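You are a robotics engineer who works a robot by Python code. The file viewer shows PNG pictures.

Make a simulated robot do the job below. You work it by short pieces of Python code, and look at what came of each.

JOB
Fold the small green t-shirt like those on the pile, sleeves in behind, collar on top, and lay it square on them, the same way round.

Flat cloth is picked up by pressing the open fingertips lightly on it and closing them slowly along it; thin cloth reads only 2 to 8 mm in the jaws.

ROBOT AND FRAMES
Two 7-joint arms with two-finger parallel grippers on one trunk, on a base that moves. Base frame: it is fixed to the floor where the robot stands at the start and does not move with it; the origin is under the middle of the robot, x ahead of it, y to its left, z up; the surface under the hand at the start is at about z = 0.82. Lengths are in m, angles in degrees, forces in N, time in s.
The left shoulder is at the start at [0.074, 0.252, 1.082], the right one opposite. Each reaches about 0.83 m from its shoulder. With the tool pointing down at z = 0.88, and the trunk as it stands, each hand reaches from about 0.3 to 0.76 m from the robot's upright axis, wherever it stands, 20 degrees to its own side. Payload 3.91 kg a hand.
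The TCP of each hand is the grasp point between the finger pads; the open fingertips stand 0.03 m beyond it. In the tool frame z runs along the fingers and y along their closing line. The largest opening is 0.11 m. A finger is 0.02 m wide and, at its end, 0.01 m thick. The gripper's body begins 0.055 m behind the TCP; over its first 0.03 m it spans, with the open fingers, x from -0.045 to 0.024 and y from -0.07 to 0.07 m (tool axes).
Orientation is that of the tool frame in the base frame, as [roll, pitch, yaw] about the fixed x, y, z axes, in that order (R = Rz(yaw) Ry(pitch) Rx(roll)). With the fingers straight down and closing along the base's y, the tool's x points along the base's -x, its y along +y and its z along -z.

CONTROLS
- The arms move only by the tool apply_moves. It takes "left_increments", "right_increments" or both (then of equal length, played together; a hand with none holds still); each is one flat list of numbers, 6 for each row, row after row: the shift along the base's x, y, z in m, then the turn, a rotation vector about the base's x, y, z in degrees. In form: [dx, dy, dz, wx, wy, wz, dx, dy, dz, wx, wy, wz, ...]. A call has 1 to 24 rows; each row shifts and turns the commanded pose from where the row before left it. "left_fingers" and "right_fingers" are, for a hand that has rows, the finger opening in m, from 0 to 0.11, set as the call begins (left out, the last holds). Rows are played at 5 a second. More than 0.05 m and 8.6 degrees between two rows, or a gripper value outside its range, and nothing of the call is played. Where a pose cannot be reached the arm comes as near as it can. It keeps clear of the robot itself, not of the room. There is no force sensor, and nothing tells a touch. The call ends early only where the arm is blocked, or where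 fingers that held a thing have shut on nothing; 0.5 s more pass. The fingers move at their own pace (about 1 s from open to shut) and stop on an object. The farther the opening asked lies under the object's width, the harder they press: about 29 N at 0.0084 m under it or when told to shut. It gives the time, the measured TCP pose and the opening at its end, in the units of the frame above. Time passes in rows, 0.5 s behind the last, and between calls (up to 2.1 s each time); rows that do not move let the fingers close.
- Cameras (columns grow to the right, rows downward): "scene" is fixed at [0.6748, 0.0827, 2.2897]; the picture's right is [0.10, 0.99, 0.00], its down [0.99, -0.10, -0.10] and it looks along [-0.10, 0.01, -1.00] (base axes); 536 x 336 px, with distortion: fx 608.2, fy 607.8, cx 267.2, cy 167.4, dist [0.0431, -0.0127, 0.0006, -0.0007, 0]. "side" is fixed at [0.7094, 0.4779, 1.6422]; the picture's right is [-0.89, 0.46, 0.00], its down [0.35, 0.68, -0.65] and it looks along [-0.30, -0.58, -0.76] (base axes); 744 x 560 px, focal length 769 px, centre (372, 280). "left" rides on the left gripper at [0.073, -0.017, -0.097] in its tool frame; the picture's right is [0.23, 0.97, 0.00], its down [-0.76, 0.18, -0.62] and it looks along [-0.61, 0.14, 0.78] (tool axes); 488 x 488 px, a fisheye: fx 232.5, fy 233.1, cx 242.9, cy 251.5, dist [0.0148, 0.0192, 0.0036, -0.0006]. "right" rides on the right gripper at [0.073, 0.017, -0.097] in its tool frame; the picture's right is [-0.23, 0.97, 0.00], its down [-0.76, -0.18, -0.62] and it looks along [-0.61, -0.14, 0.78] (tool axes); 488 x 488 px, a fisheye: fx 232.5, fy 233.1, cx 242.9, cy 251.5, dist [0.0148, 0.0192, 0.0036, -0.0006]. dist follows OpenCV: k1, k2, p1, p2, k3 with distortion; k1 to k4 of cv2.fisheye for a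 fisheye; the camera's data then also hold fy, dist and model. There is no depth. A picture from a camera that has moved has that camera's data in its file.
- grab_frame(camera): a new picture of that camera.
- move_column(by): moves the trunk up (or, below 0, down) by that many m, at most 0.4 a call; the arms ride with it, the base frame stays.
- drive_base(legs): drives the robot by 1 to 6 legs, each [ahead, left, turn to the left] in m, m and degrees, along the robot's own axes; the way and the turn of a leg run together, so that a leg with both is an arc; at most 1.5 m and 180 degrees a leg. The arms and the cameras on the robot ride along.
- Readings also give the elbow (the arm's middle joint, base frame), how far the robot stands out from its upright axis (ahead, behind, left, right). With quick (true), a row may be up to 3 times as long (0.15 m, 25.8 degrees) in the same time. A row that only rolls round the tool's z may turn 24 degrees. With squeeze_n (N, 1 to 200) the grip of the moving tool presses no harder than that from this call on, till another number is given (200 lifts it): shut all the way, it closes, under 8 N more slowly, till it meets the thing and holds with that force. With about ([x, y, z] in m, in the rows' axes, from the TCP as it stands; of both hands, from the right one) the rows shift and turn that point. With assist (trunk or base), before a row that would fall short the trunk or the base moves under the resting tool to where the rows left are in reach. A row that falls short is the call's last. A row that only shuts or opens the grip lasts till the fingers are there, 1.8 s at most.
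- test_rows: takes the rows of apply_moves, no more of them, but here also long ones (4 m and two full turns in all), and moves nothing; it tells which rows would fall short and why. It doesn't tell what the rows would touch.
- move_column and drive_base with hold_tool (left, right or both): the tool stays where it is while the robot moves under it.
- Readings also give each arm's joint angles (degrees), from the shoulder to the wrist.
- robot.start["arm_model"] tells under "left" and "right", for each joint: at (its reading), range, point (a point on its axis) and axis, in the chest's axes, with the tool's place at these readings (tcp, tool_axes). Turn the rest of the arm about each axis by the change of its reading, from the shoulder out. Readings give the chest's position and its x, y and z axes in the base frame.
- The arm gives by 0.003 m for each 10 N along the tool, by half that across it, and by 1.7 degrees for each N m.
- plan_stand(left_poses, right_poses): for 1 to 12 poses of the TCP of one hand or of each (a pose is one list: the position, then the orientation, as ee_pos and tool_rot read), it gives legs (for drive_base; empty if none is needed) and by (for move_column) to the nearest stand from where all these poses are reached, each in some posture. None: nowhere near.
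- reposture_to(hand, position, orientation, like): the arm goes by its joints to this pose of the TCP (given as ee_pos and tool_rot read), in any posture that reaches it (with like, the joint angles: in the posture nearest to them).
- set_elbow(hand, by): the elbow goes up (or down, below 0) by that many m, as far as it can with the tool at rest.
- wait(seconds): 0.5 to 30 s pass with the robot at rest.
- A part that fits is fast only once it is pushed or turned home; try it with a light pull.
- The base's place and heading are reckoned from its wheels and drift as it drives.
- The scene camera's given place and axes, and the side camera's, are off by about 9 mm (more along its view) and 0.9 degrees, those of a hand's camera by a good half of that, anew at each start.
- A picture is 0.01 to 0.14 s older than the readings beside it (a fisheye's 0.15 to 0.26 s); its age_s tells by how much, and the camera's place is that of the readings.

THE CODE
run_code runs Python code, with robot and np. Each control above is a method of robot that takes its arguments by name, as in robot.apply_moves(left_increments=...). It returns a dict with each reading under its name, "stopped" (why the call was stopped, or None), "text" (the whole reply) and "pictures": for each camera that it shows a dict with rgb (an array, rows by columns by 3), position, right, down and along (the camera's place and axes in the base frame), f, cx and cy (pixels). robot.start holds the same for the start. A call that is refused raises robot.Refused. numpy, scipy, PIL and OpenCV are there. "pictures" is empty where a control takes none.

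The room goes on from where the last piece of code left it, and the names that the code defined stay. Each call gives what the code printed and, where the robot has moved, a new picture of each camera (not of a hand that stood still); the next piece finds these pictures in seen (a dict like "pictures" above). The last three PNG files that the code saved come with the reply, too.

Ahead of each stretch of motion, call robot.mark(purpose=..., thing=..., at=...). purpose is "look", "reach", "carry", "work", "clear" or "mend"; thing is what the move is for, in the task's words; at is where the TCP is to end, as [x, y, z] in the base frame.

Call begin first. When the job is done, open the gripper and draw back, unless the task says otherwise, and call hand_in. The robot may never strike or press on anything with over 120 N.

Request:
begin()

```text
The code runs in /workdir/runs/start0.
time_s: 0.0
left_ee_pos: [0.3488, 0.1141, 1.1103]
left_tool_rot: [-179.7, 0.3, -179.7]
left_width: 0.11
left_joint angles: [151.5, 34.3, -81.1, 119.3, 124.9, -98.8, 90.2]
left_elbow: [0.3219, 0.4151, 1.2351]
right_ee_pos: [0.3874, -0.188, 1.0814]
right_tool_rot: [-179.8, 0.4, 180.0]
right_width: 0.11
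right_joint angles: [150.7, 46.7, -88.3, 120.4, -60.7, 99.4, -103.6]
right_elbow: [0.2911, -0.4741, 1.2068]
trunk travel left (down, up): [-0.346, 0.168]
robot x, y, heading: [-0.0016, 0.0005, 0.1]
stands out: [0.43, 0.31, 0.48, 0.54]
chest position: [0.0567, 0.0001, 1.0928]
chest axes: [[0.8574, 0.0, -0.5147], [0.0, 1.0, 0.0], [0.5147, 0.0, 0.8574]]
at 0 s; pictures: scene, right, left, side
```

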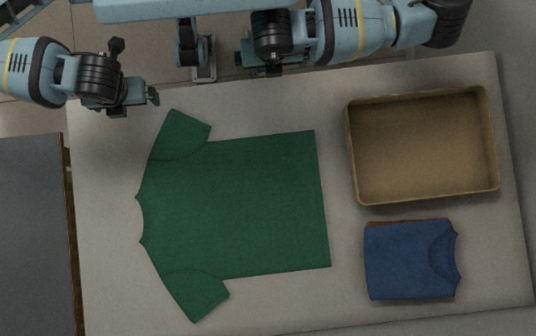

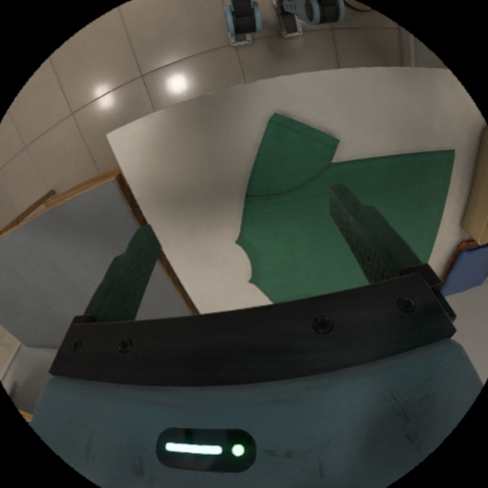

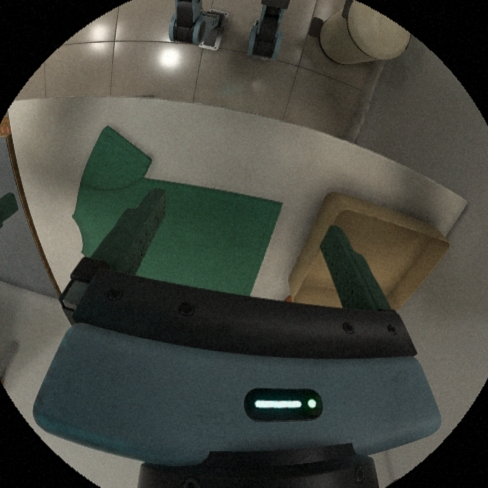

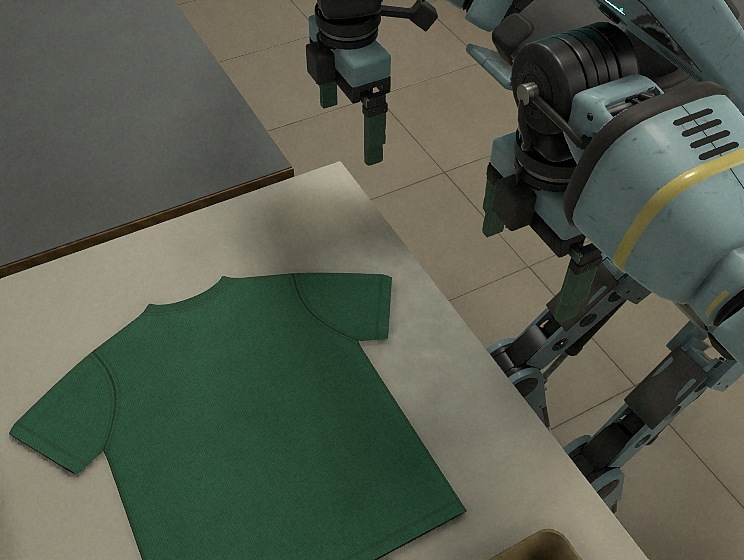

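```python
import cv2, pickle
from PIL import Image
print(robot.start.keys())
P=robot.start['pictures']
for k,v in P.items():
    print(k,{a:b for a,b in v.items() if a!='rgb'})
def save(name,rgb,box=None,s=3,gain=1.0):
    im=rgb
    if box: im=rgb[box[1]:box[3],box[0]:box[2]]
    im=np.clip(im.astype(float)*gain,0,255).astype(np.uint8)
    im=cv2.resize(im,None,fx=s,fy=s,interpolation=cv2.INTER_CUBIC)
    Image.fromarray(im).save(name)
save('a.png',P['scene']['rgb'],None,3,1.5)
save('b.png',P['scene']['rgb'],(340,195,490,325),8,2)
save('c.png',P['side']['rgb'],(0,240,500,560),3,1.6)
print(robot.start['arm_model'])
print(robot.start['text'])
```

```text
dict_keys(['stopped', 'text', 'time_s', 'left_ee_pos', 'left_tool_rot', 'left_width', 'left_joint angles', 'left_elbow', 'right_ee_pos', 'right_tool_rot', 'right_width', 'right_joint angles', 'right_elbow', 'trunk travel left (down, up)', 'robot x, y, heading', 'stands out', 'chest position', 'chest axes', 'pictures', 'arm_model'])
scene {'position': array([0.6748, 0.0827, 2.2897]), 'right': array([0.1042, 0.9946, 0.    ]), 'down': array([ 0.99  , -0.1038, -0.0958]), 'along': array([-0.0953,  0.01  , -0.9954]), 'f': 608.2, 'cx': 267.2, 'cy': 167.4, 'fy': 607.8, 'dist': array([ 0.0431, -0.0127,  0.0006, -0.0007,  0.    ]), 'model': 'radial', 'age_s': 0.117}
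right {'position': array([ 0.3143, -0.1711,  1.1784]), 'right': array([ 0.2278,  0.9737, -0.0018]), 'down': array([ 0.7573, -0.176 ,  0.6289]), 'along': array([ 0.612 , -0.1447, -0.7775]), 'f': 232.5, 'cx': 242.9, 'cy': 251.5, 'fy': 233.1, 'dist': array([ 0.0148,  0.0192,  0.0036, -0.0006]), 'model': 'fisheye', 'age_s': 0.224}
left {'position': array([0.2749, 0.0972, 1.2082]), 'right': array([-0.232 ,  0.9727, -0.0058]), 'down': array([0.7567, 0.1842, 0.6272]), 'along': array([ 0.6112,  0.1411, -0.7788]), 'f': 232.5, 'cx': 242.9, 'cy': 251.5, 'fy': 233.1, 'dist': array([ 0.0148,  0.0192,  0.0036, -0.0006]), 'model': 'fisheye', 'age_s': 0.225}
side {'position': array([0.7094, 0.4779, 1.6422]), 'right': array([-0.8883,  0.4593,  0.    ]), 'down': array([ 0.3491,  0.6752, -0.6498]), 'along': array([-0.2985, -0.5772, -0.7601]), 'f': 769.3, 'cx': 372.0, 'cy': 280.0, 'age_s': 0.103}
{'left': {'at': [151.54, 34.35, -81.1, 119.32, 124.9, -98.81, 90.16], 'range': [[-66.0, 170.0], [-23.0, 147.0], [-147.0, 147.0], [2.0, 144.0], [-164.0, 164.0], [-115.0, 115.0], [-172.0, 172.0]], 'point': [[0.02, 0.182, 0.0], [0.02, 0.252, 0.0], [0.0593, 0.3083, 0.0725], [0.1548, 0.4153, 0.2585], [0.1592, 0.321, 0.2991], [0.1426, 0.1147, 0.3276], [0.1712, 0.1145, 0.2806]], 'axis': [[0.0, -1.0, 0.0], [-0.8791, 0.0, 0.4766], [-0.3935, -0.5642, -0.7258], [0.9102, -0.1277, -0.3941], [0.0796, 0.9875, -0.1361], [-0.8542, -0.0028, -0.5199], [-0.5199, 0.0045, 0.8542]], 'slides': [False, False, False, False, False, False, False], 'tcp': [0.2414, 0.1139, 0.1653], 'tool_axes': [[-0.8542, -0.0056, -0.5199], [-0.0024, 1.0, -0.0068], [0.5199, -0.0045, -0.8542]]}, 'right': {'at': [150.71, 46.68, -88.32, 120.39, -60.7, 99.38, -103.59], 'range': [[-66.0, 170.0], [-23.0, 147.0], [-147.0, 147.0], [2.0, 144.0], [-164.0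, 164.0], [-115.0, 115.0], [-172.0, 172.0]], 'point': [[0.02, -0.182, 0.0], [0.02, -0.252, 0.0], [0.0535, -0.3246, 0.0597], [0.1416, -0.4735, 0.2186], [0.1666, -0.3876, 0.2692], [0.1906, -0.1872, 0.3228], [0.2192, -0.1874, 0.2759]], 'axis': [[0.0, -1.0, 0.0], [0.8722, 0.0, -0.4892], [0.3356, -0.7275, 0.5984], [-0.8823, -0.0202, 0.4703], [0.115, 0.9596, 0.2568], [-0.8299, 0.2349, -0.5061], [0.52, -0.0036, -0.8542]], 'slides': [False, False, False, False, False, False, False], 'tcp': [0.2894, -0.1878, 0.1605], 'tool_axes': [[-0.8542, -0.0001, -0.52], [0.0018, 1.0, -0.0031], [0.52, -0.0036, -0.8542]]}}
time_s: 0.0
left_ee_pos: [0.3488, 0.1141, 1.1103]
left_tool_rot: [-179.7, 0.3, -179.7]
left_width: 0.11
left_joint angles: [151.5, 34.3, -81.1, 119.3, 124.9, -98.8, 90.2]
left_elbow: [0.3219, 0.4151, 1.2351]
right_ee_pos: [0.3874, -0.188, 1.0814]
right_tool_rot: [-179.8, 0.4, 180.0]
right_width: 0.11
right_joint angles: [150.7, 46.7, -88.3, 120.4, -60.7, 99.4, -103.6]
right_elbow: [0.2911, -0.4741, 1.2068]
trunk travel left (down, up): [-0.346, 0.168]
robot x, y, heading: [-0.0016, 0.0005, 0.1]
stands out: [0.43, 0.31, 0.48, 0.54]
chest position: [0.0567, 0.0001, 1.0928]
chest axes: [[0.8574, 0.0, -0.5147], [0.0, 1.0, 0.0], [0.5147, 0.0, 0.8574]]
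at 0 s; pictures: a.png, b.png, c.png
```

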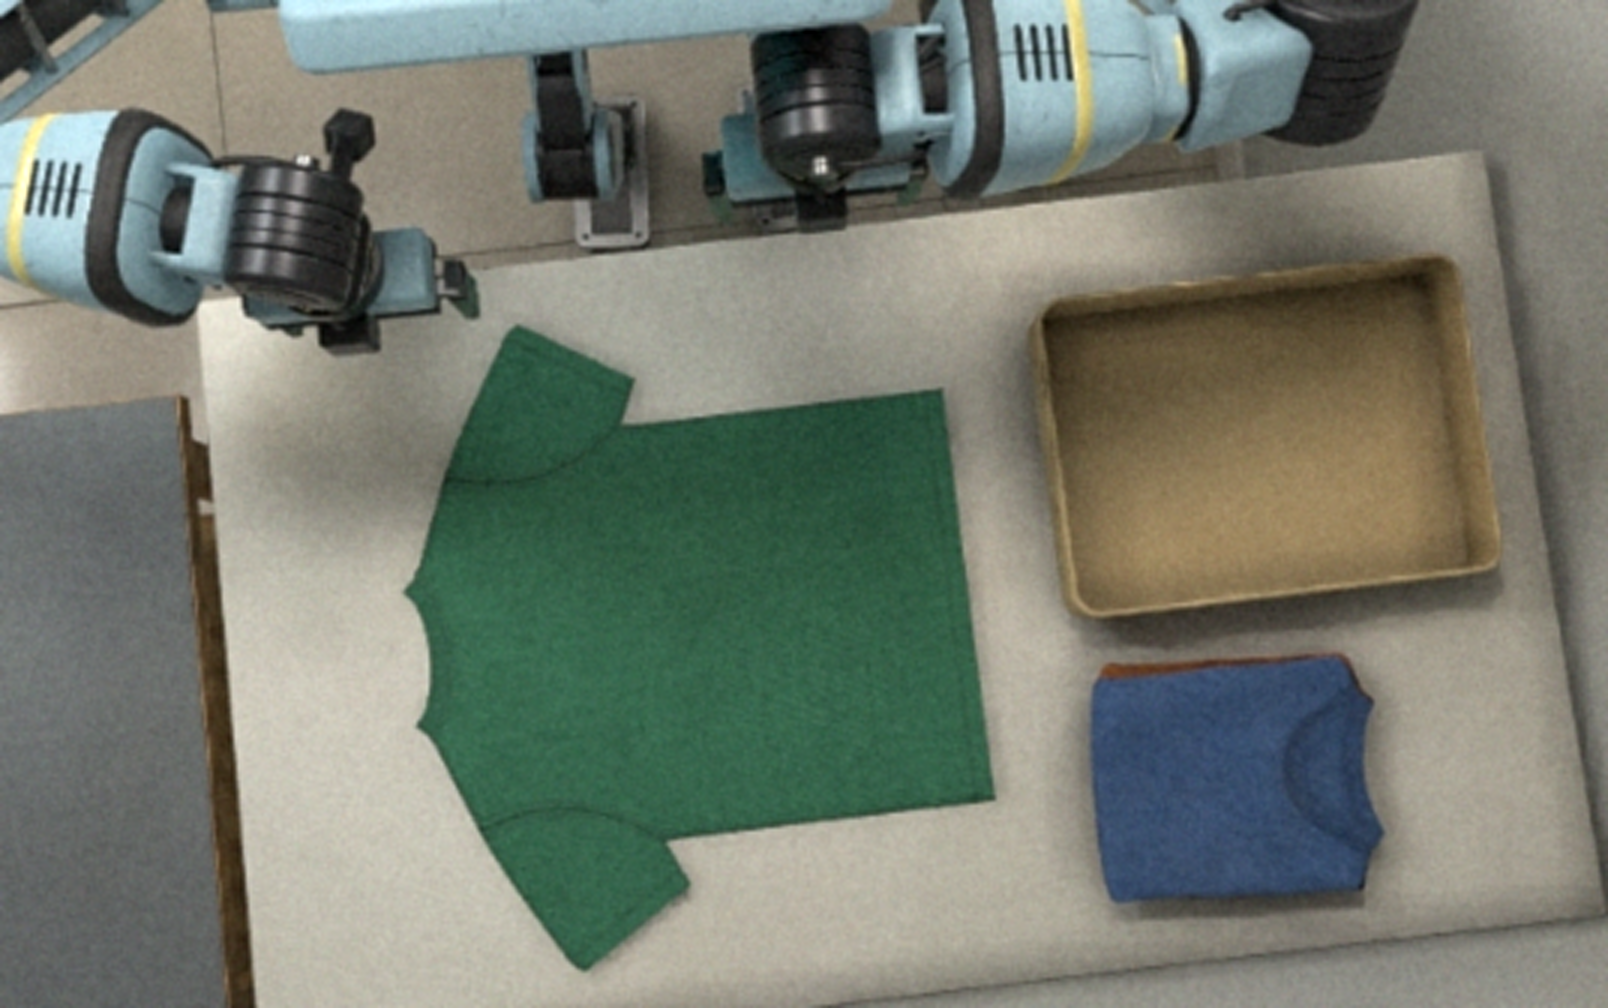

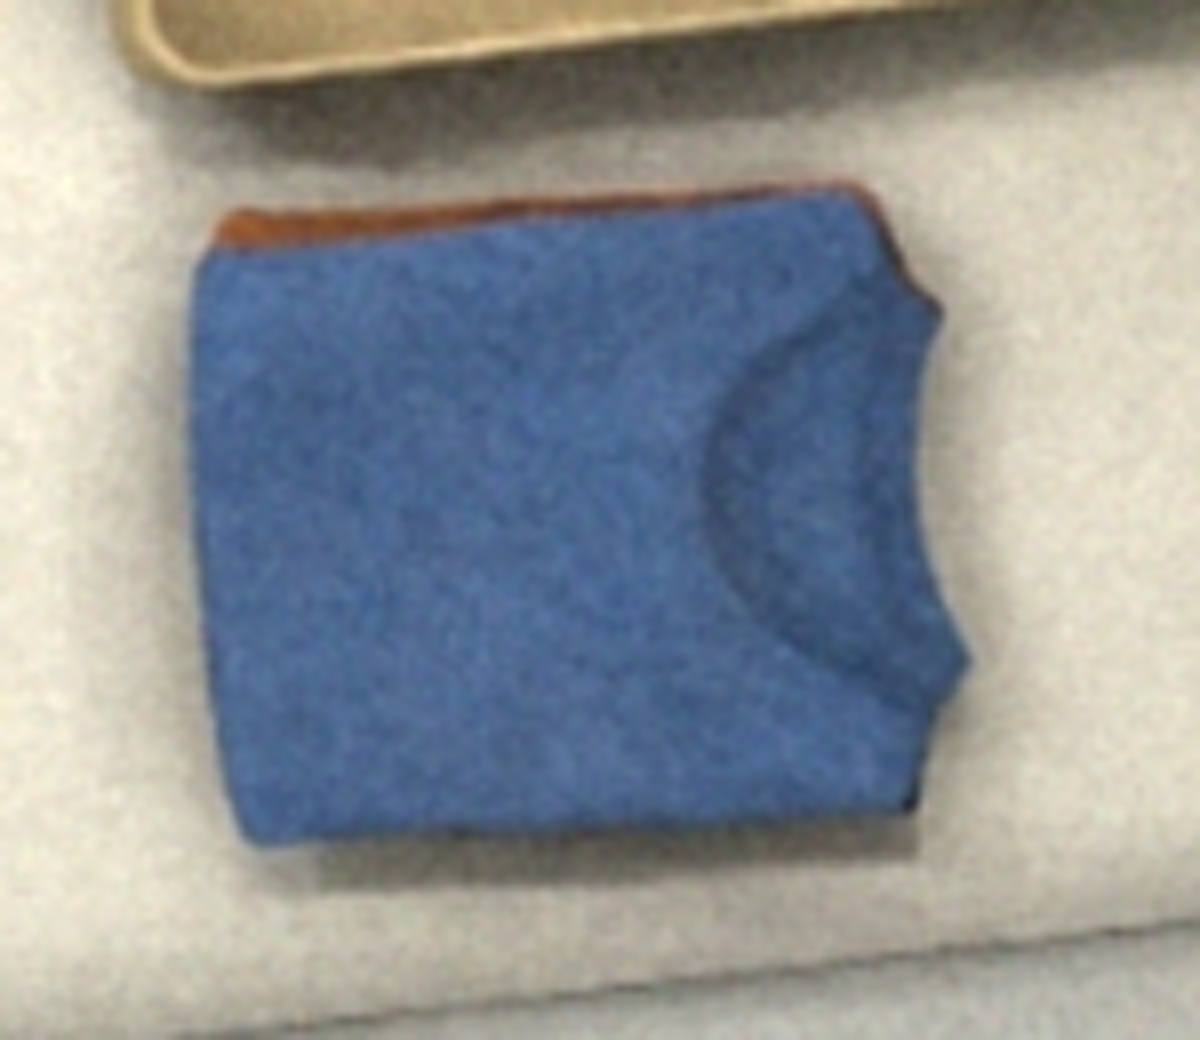

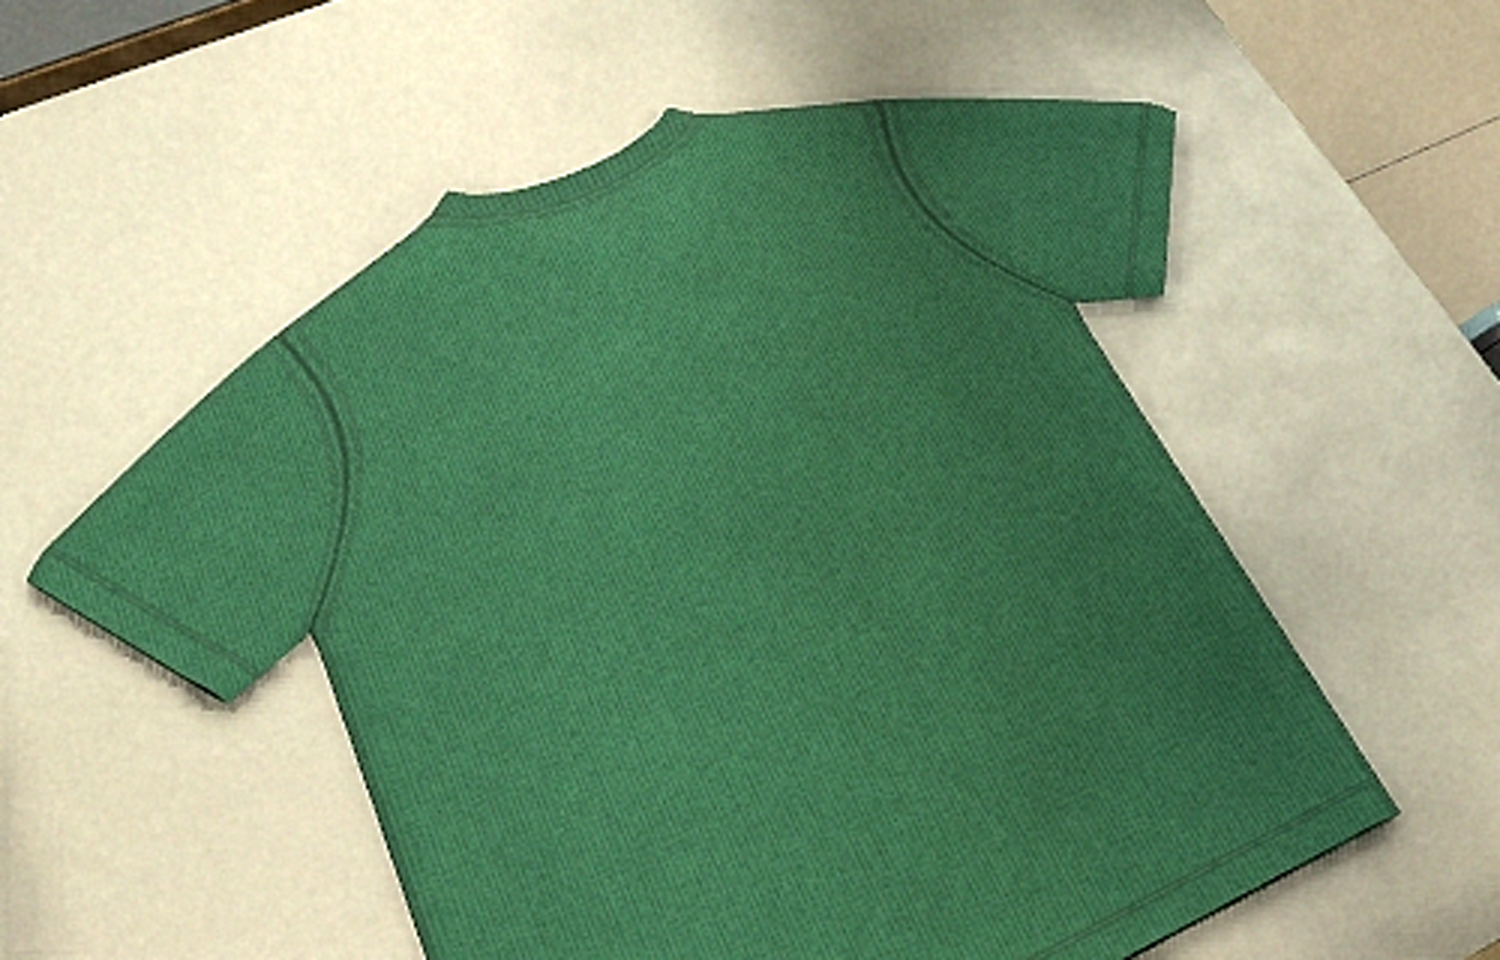

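```python
def ray(c,uv):
    uv=np.array(uv,float).reshape(-1,1,2)
    K=np.array([[c['f'],0,c['cx']],[0,c.get('fy',c['f']),c['cy']],[0,0,1]])
    m=c.get('model')
    if m=='fisheye': n=cv2.fisheye.undistortPoints(uv,K,np.array(c['dist']).reshape(4,1))
    elif m=='radial': n=cv2.undistortPoints(uv,K,np.array(c['dist']))
    else: n=cv2.undistortPoints(uv,K,None)
    n=n.reshape(-1,2)
    d=n[:,:1]*c['right']+n[:,1:]*c['down']+c['along']
    return d/np.linalg.norm(d,axis=1,keepdims=True)
def onz(c,uv,z):
    d=ray(c,uv); t=(z-c['position'][2])/d[:,2]
    return c['position']+d*t[:,None]
def proj(c,X):
    X=np.array(X,float).reshape(-1,3)-c['position']
    Q=np.stack([X@c['right'],X@c['down'],X@c['along']],1)
    K=np.array([[c['f'],0,c['cx']],[0,c.get('fy',c['f']),c['cy']],[0,0,1]])
    m=c.get('model')
    if m=='fisheye':
        r=np.hypot(Q[:,0],Q[:,1]); th=np.arctan2(r,Q[:,2]); k=c['dist']
        td=th*(1+k[0]*th**2+k[1]*th**4+k[2]*th**6+k[3]*th**8)
        s=td/np.maximum(r,1e-9)
        return np.stack([K[0,0]*Q[:,0]*s+K[0,2],K[1,1]*Q[:,1]*s+K[1,2]],1)
    p,_=cv2.projectPoints(Q,np.zeros(3),np.zeros(3),K,np.array(c['dist']) if m=='radial' else None)
    return p.reshape(-1,2)
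def tri(cs,uvs):
    A=np.zeros((3,3));b=np.zeros(3)
    for c,uv in zip(cs,uvs):
        d=ray(c,uv)[0];M=np.eye(3)-np.outer(d,d);A+=M;b+=M@c['position']
    X=np.linalg.solve(A,b)
    return X,[np.round(proj(c,X)[0]-uv,1) for c,uv in zip(cs,uvs)]
np.set_printoptions(precision=4,suppress=True,linewidth=150)
f3=lambda x,y:((x+.5)/3-.5,(y+.5)/3-.5)
g3=lambda x,y:((x+.5)/3-.5,(y+.5)/3-.5+240)
pts={'colN':(f3(405,592),g3(670,108)),'colF':(f3(417,725),g3(449,191)),
'shN':(f3(445,480),g3(878,100)),'shF':(f3(484,829),g3(280,336)),
'slN_out':(f3(516,325),g3(1176,110)),'slN_in':(f3(634,379),g3(1163,294)),'pitN':(f3(622,426),g3(1075,303)),
'slF_out':(f3(585,971),g3(27,579)),'slF_in':(f3(690,884),g3(229,700)),'pitF':(f3(667,841),g3(312,632)),
'hemN':(f3(943,389),g3(1399,812)),'hemF':(f3(995,799),None)}
for k,(a,b) in pts.items():
    print(k,onz(P['scene'],a,.825)[0], None if b is None else (onz(P['side'],b,.825)[0],tri([P['scene'],P['side']],[a,b])))
f8=lambda x,y:((x+.5)/8-.5+340,(y+.5)/8-.5+195)
for p in [(200,255),(250,848),(915,812),(970,660),(918,480),(943,315),(855,195),(190,450),(700,480)]:
    print(p,onz(P['scene'],f8(*p),.86)[0])
print('table',onz(P['scene'],[f3(197,293),f3(1483,152),f3(1603,912),f3(830,1005)],.82))
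print('basket',onz(P['scene'],[f3(1035,305),f3(1455,255),f3(1500,570),f3(1075,618)],.90))
def ortho(c,z,x0=.3,x1=1.0,y0=-.4,y1=.8,s=1000,gain=1.5,grid=True):
    xs=np.arange(x0,x1,1/s);ys=np.arange(y0,y1,1/s)
    X,Y=np.meshgrid(xs,ys,indexing='ij')
    p=proj(c,np.stack([X.ravel(),Y.ravel(),np.full(X.size,z)],1)).reshape(len(xs),len(ys),2).astype(np.float32)
    im=cv2.remap(c['rgb'],p[...,0],p[...,1],cv2.INTER_CUBIC)
    im=np.clip(im*float(gain),0,255).astype(np.uint8)
    if grid:
        o=im.copy()
        for x in np.arange(np.ceil(x0*20-1e-6)/20,x1,.05):
            r=int(round((x-x0)*s));cv2.line(o,(0,r),(o.shape[1],r),(255,255,0),1);cv2.putText(im,'%.2f'%x,(2,r-2),0,.45,(255,0,0),1);cv2.putText(o,'%.2f'%x,(2,r-2),0,.45,(255,0,0),1)
        for y in np.arange(np.ceil(y0*20-1e-6)/20,y1,.05):
            r=int(round((y-y0)*s));cv2.line(o,(r,0),(r,o.shape[0]),(255,255,0),1);cv2.putText(im,'%.2f'%y,(r+2,12),0,.4,(255,0,0),1);cv2.putText(o,'%.2f'%y,(r+2,12),0,.4,(255,0,0),1)
        im=cv2.addWeighted(im,.75,o,.25,0)
    return im
Image.fromarray(ortho(P['scene'],.825,s=1300)).save('a.png')
Image.fromarray(ortho(P['side'],.825,s=1300)).save('b.png')
Image.fromarray(np.vstack([ortho(P['left'],.825,s=900),ortho(P['right'],.825,s=900)])).save('c.png')
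```

```text
colN [ 0.5724 -0.2266  0.825 ] (array([ 0.5707, -0.2459,  0.825 ]), (array([ 0.575 , -0.2207,  0.8533]), [array([-0. ,  0.2]), array([ 0.4, -0.1])]))
colF [ 0.6788 -0.2258  0.825 ] (array([ 0.6771, -0.2448,  0.825 ]), (array([ 0.6785, -0.2199,  0.8533]), [array([-0. , -0.1]), array([-0.2,  0. ])]))
shN [ 0.4858 -0.1872  0.825 ] (array([ 0.4822, -0.2057,  0.825 ]), (array([ 0.4897, -0.1821,  0.8532]), [array([-0. ,  0.1]), array([ 0.2, -0.1])]))
shF [ 0.7658 -0.18    0.825 ] (array([ 0.7653, -0.2001,  0.825 ]), (array([ 0.7635, -0.1744,  0.856 ]), [array([-0. , -0.1]), array([-0.2,  0.1])]))
slN_out [ 0.3654 -0.1191  0.825 ] (array([ 0.3609, -0.136 ,  0.825 ]), (array([ 0.3718, -0.1155,  0.8521]), [array([-0.1,  0.2]), array([ 0.5, -0.1])]))
slN_in [ 0.4196 -0.0281  0.825 ] (array([ 0.4164, -0.0449,  0.825 ]), (array([ 0.4256, -0.0262,  0.8539]), [array([-0.1,  0.4]), array([ 0.9, -0.2])]))
pitN [ 0.4569 -0.0414  0.825 ] (array([ 0.4528, -0.0583,  0.825 ]), (array([ 0.4616, -0.039 ,  0.8542]), [array([-0. ,  0.1]), array([ 0.3, -0.1])]))
slF_out [ 0.8835 -0.1107  0.825 ] (array([ 0.8843, -0.1289,  0.825 ]), (array([ 0.8786, -0.1068,  0.8547]), [array([-0.1, -0.3]), array([-0.5,  0.2])]))
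slF_in [ 0.8256 -0.0224  0.825 ] (array([ 0.8253, -0.0396,  0.825 ]), (array([ 0.8217, -0.0202,  0.8555]), [array([-0.1, -0.3]), array([-0.7,  0.3])]))
pitF [ 0.7904 -0.0372  0.825 ] (array([ 0.7895, -0.0536,  0.825 ]), (array([ 0.7874, -0.0349,  0.8538]), [array([-0. , -0.3]), array([-0.6,  0.2])]))
hemN [0.4538 0.2204 0.825 ] (array([0.4504, 0.2049, 0.825 ]), (array([0.4601, 0.2167, 0.8593]), [array([-0.1,  0.5]), array([ 1.2, -0.2])]))
hemF [0.7849 0.2246 0.825 ] None
(200, 255) [0.6995 0.3089 0.86  ]
(250, 848) [0.8697 0.3025 0.86  ]
(915, 812) [0.8787 0.4937 0.86  ]
(970, 660) [0.8376 0.5154 0.86  ]
(918, 480) [0.7852 0.5076 0.86  ]
(943, 315) [0.7388 0.5213 0.86  ]
(855, 195) [0.7017 0.5007 0.86  ]
(190, 450) [0.7552 0.2992 0.86  ]
(700, 480) [0.7788 0.445  0.86  ]
table [[ 0.3116 -0.3747  0.82  ]
 [ 0.3044  0.6822  0.82  ]
 [ 0.9203  0.689   0.82  ]
 [ 0.9305  0.0776  0.82  ]]
basket [[0.4073 0.2913 0.9   ]
 [0.4027 0.6173 0.9   ]
 [0.6474 0.6175 0.9   ]
 [0.6505 0.2934 0.9   ]]
at 0 s; pictures: a.png, b.png, c.png
```

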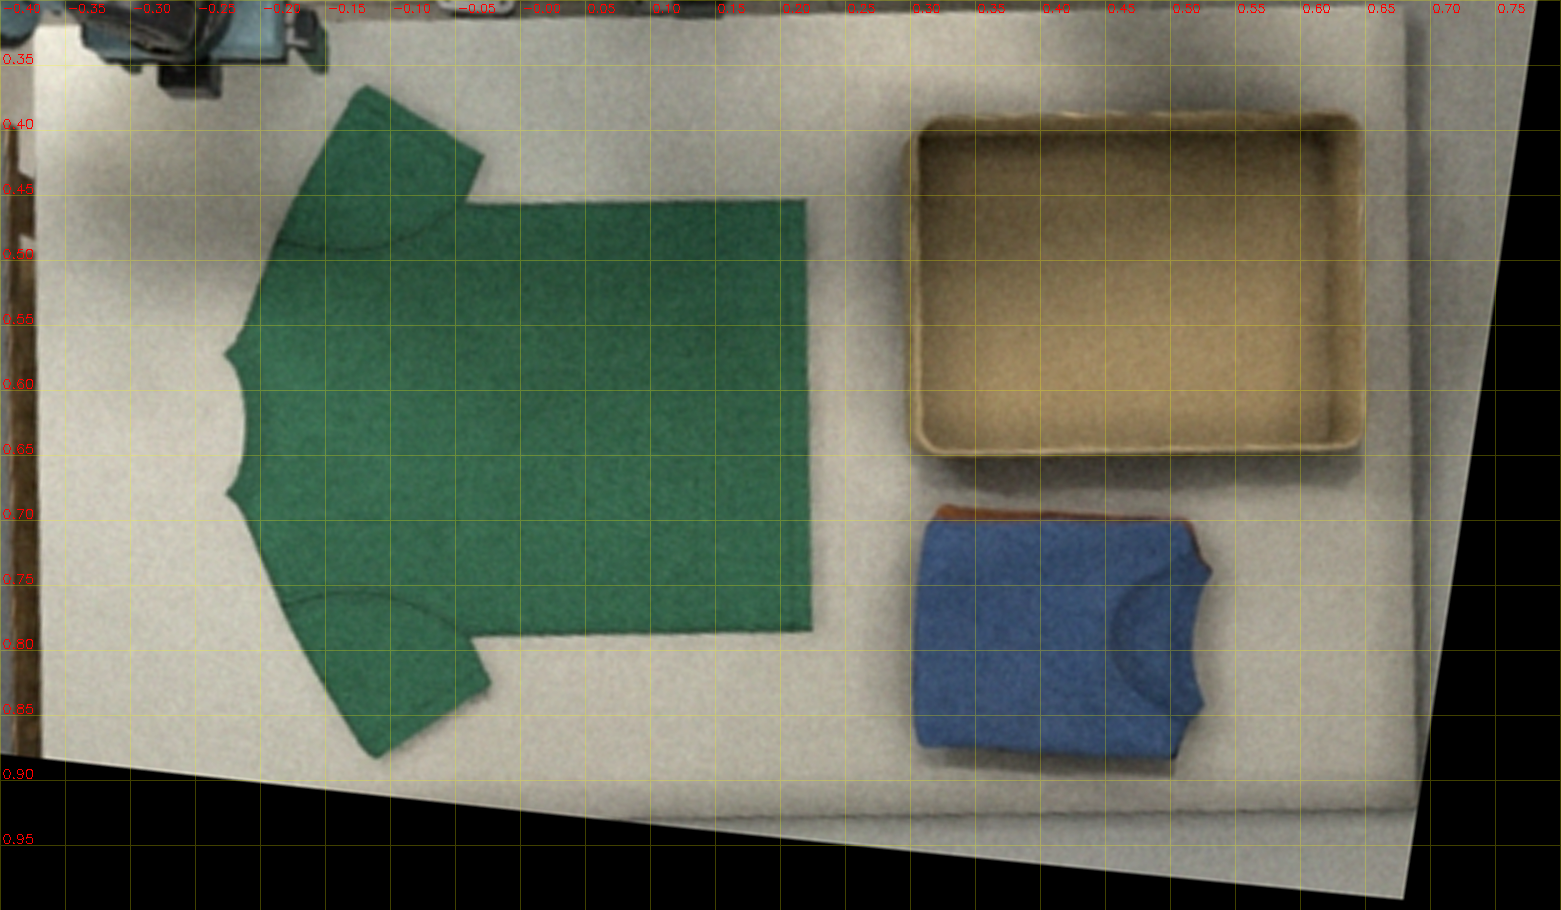

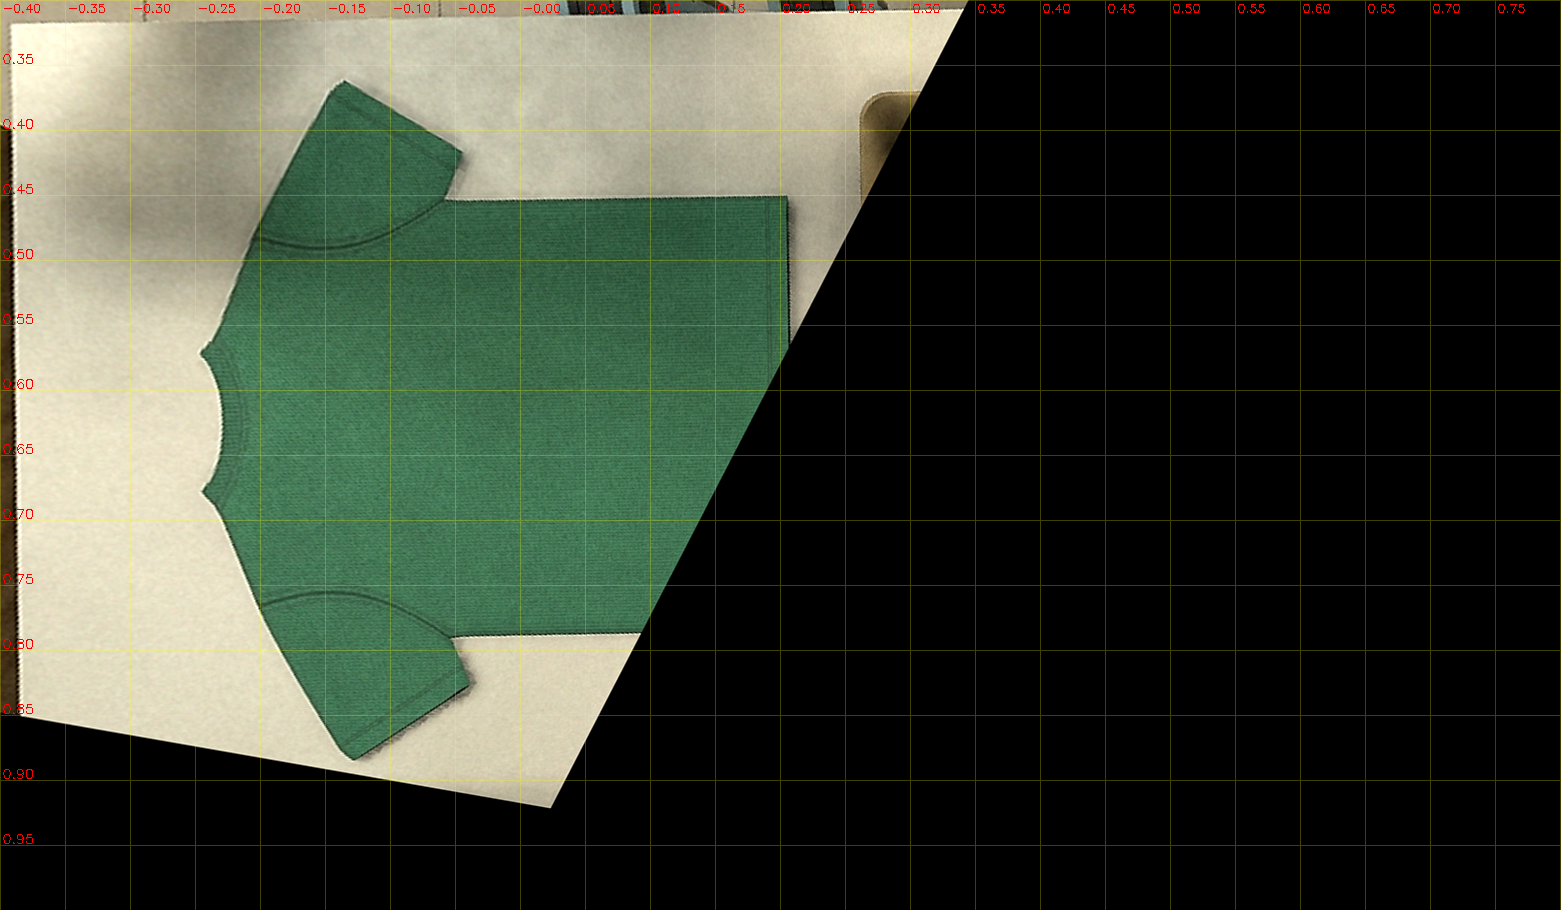

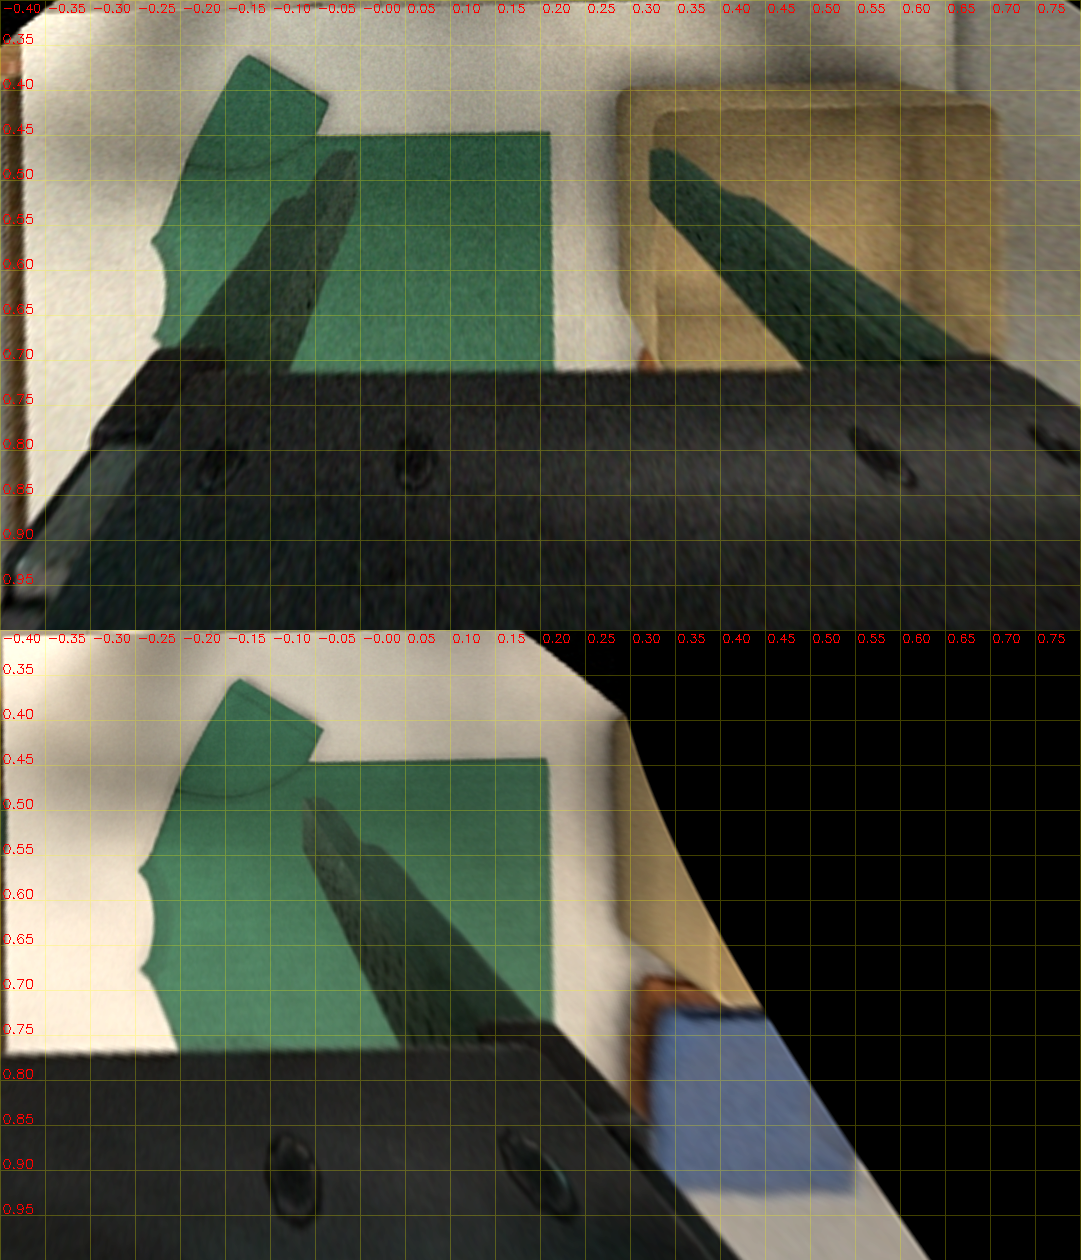

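```python
save('a.png',P['left']['rgb'],(40,100,400,340),4,1.8)
save('b.png',P['right']['rgb'],(90,50,488,320),4,1.4)
save('c.png',P['side']['rgb'],(280,0,744,560),2,1.5)
def ps(l,r):
    try:
        kw={}
        if l: kw['left_poses']=l
        if r: kw['right_poses']=r
        o=robot.plan_stand(**kw); print({k:v for k,v in o.items() if k!='pictures'})
    except Exception as e: print('ERR',e)
ps([[.46,.18,.85,180,0,-90],[.60,.18,.85,180,0,-90]],[[.38,-.12,.85,180,0,90],[.68,-.12,.85,180,0,90]])
ps([[.775,.18,.85,180,0,-90],[.63,.18,.85,180,0,-90]],[[.86,-.12,.85,180,0,90],[.55,-.12,.85,180,0,90]])
ps([[.775,.18,.85,180,0,90],[.63,.18,.85,180,0,90]],[[.86,-.12,.85,180,0,-90],[.55,-.12,.85,180,0,-90]])
ps([[.775,.18,.85,180,0,180],[.63,.18,.85,180,0,180]],[[.86,-.12,.85,180,0,180],[.55,-.12,.85,180,0,180]])
ps([[.85,.5,.9,180,0,180]],[[.72,.5,.9,180,0,180]])
```

```text
{'stopped': None, 'text': 'legs: [[0.15, 0.0, 0.0]]\nby: 0.1', 'legs': [[0.15, 0.0, 0.0]], 'by': 0.1}
{'stopped': None, 'text': 'legs: [[0.3, 0.075, 0.0]]\nby: 0.1', 'legs': [[0.3, 0.075, 0.0]], 'by': 0.1}
{'stopped': None, 'text': 'legs: [[0.3, 0.075, 0.0]]\nby: 0.1', 'legs': [[0.3, 0.075, 0.0]], 'by': 0.1}
{'stopped': None, 'text': 'legs: [[0.3, 0.075, 0.0]]\nby: 0.1', 'legs': [[0.3, 0.075, 0.0]], 'by': 0.1}
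{'stopped': None, 'text': 'legs: [[0.3, 0.3, 0.0], [0.0, 0.0, 15.0]]\nby: 0.1', 'legs': [[0.3, 0.3, 0.0], [0.0, 0.0, 15.0]], 'by': 0.1}
at 0 s; pictures: scene, side, a.png, b.png, c.png
```

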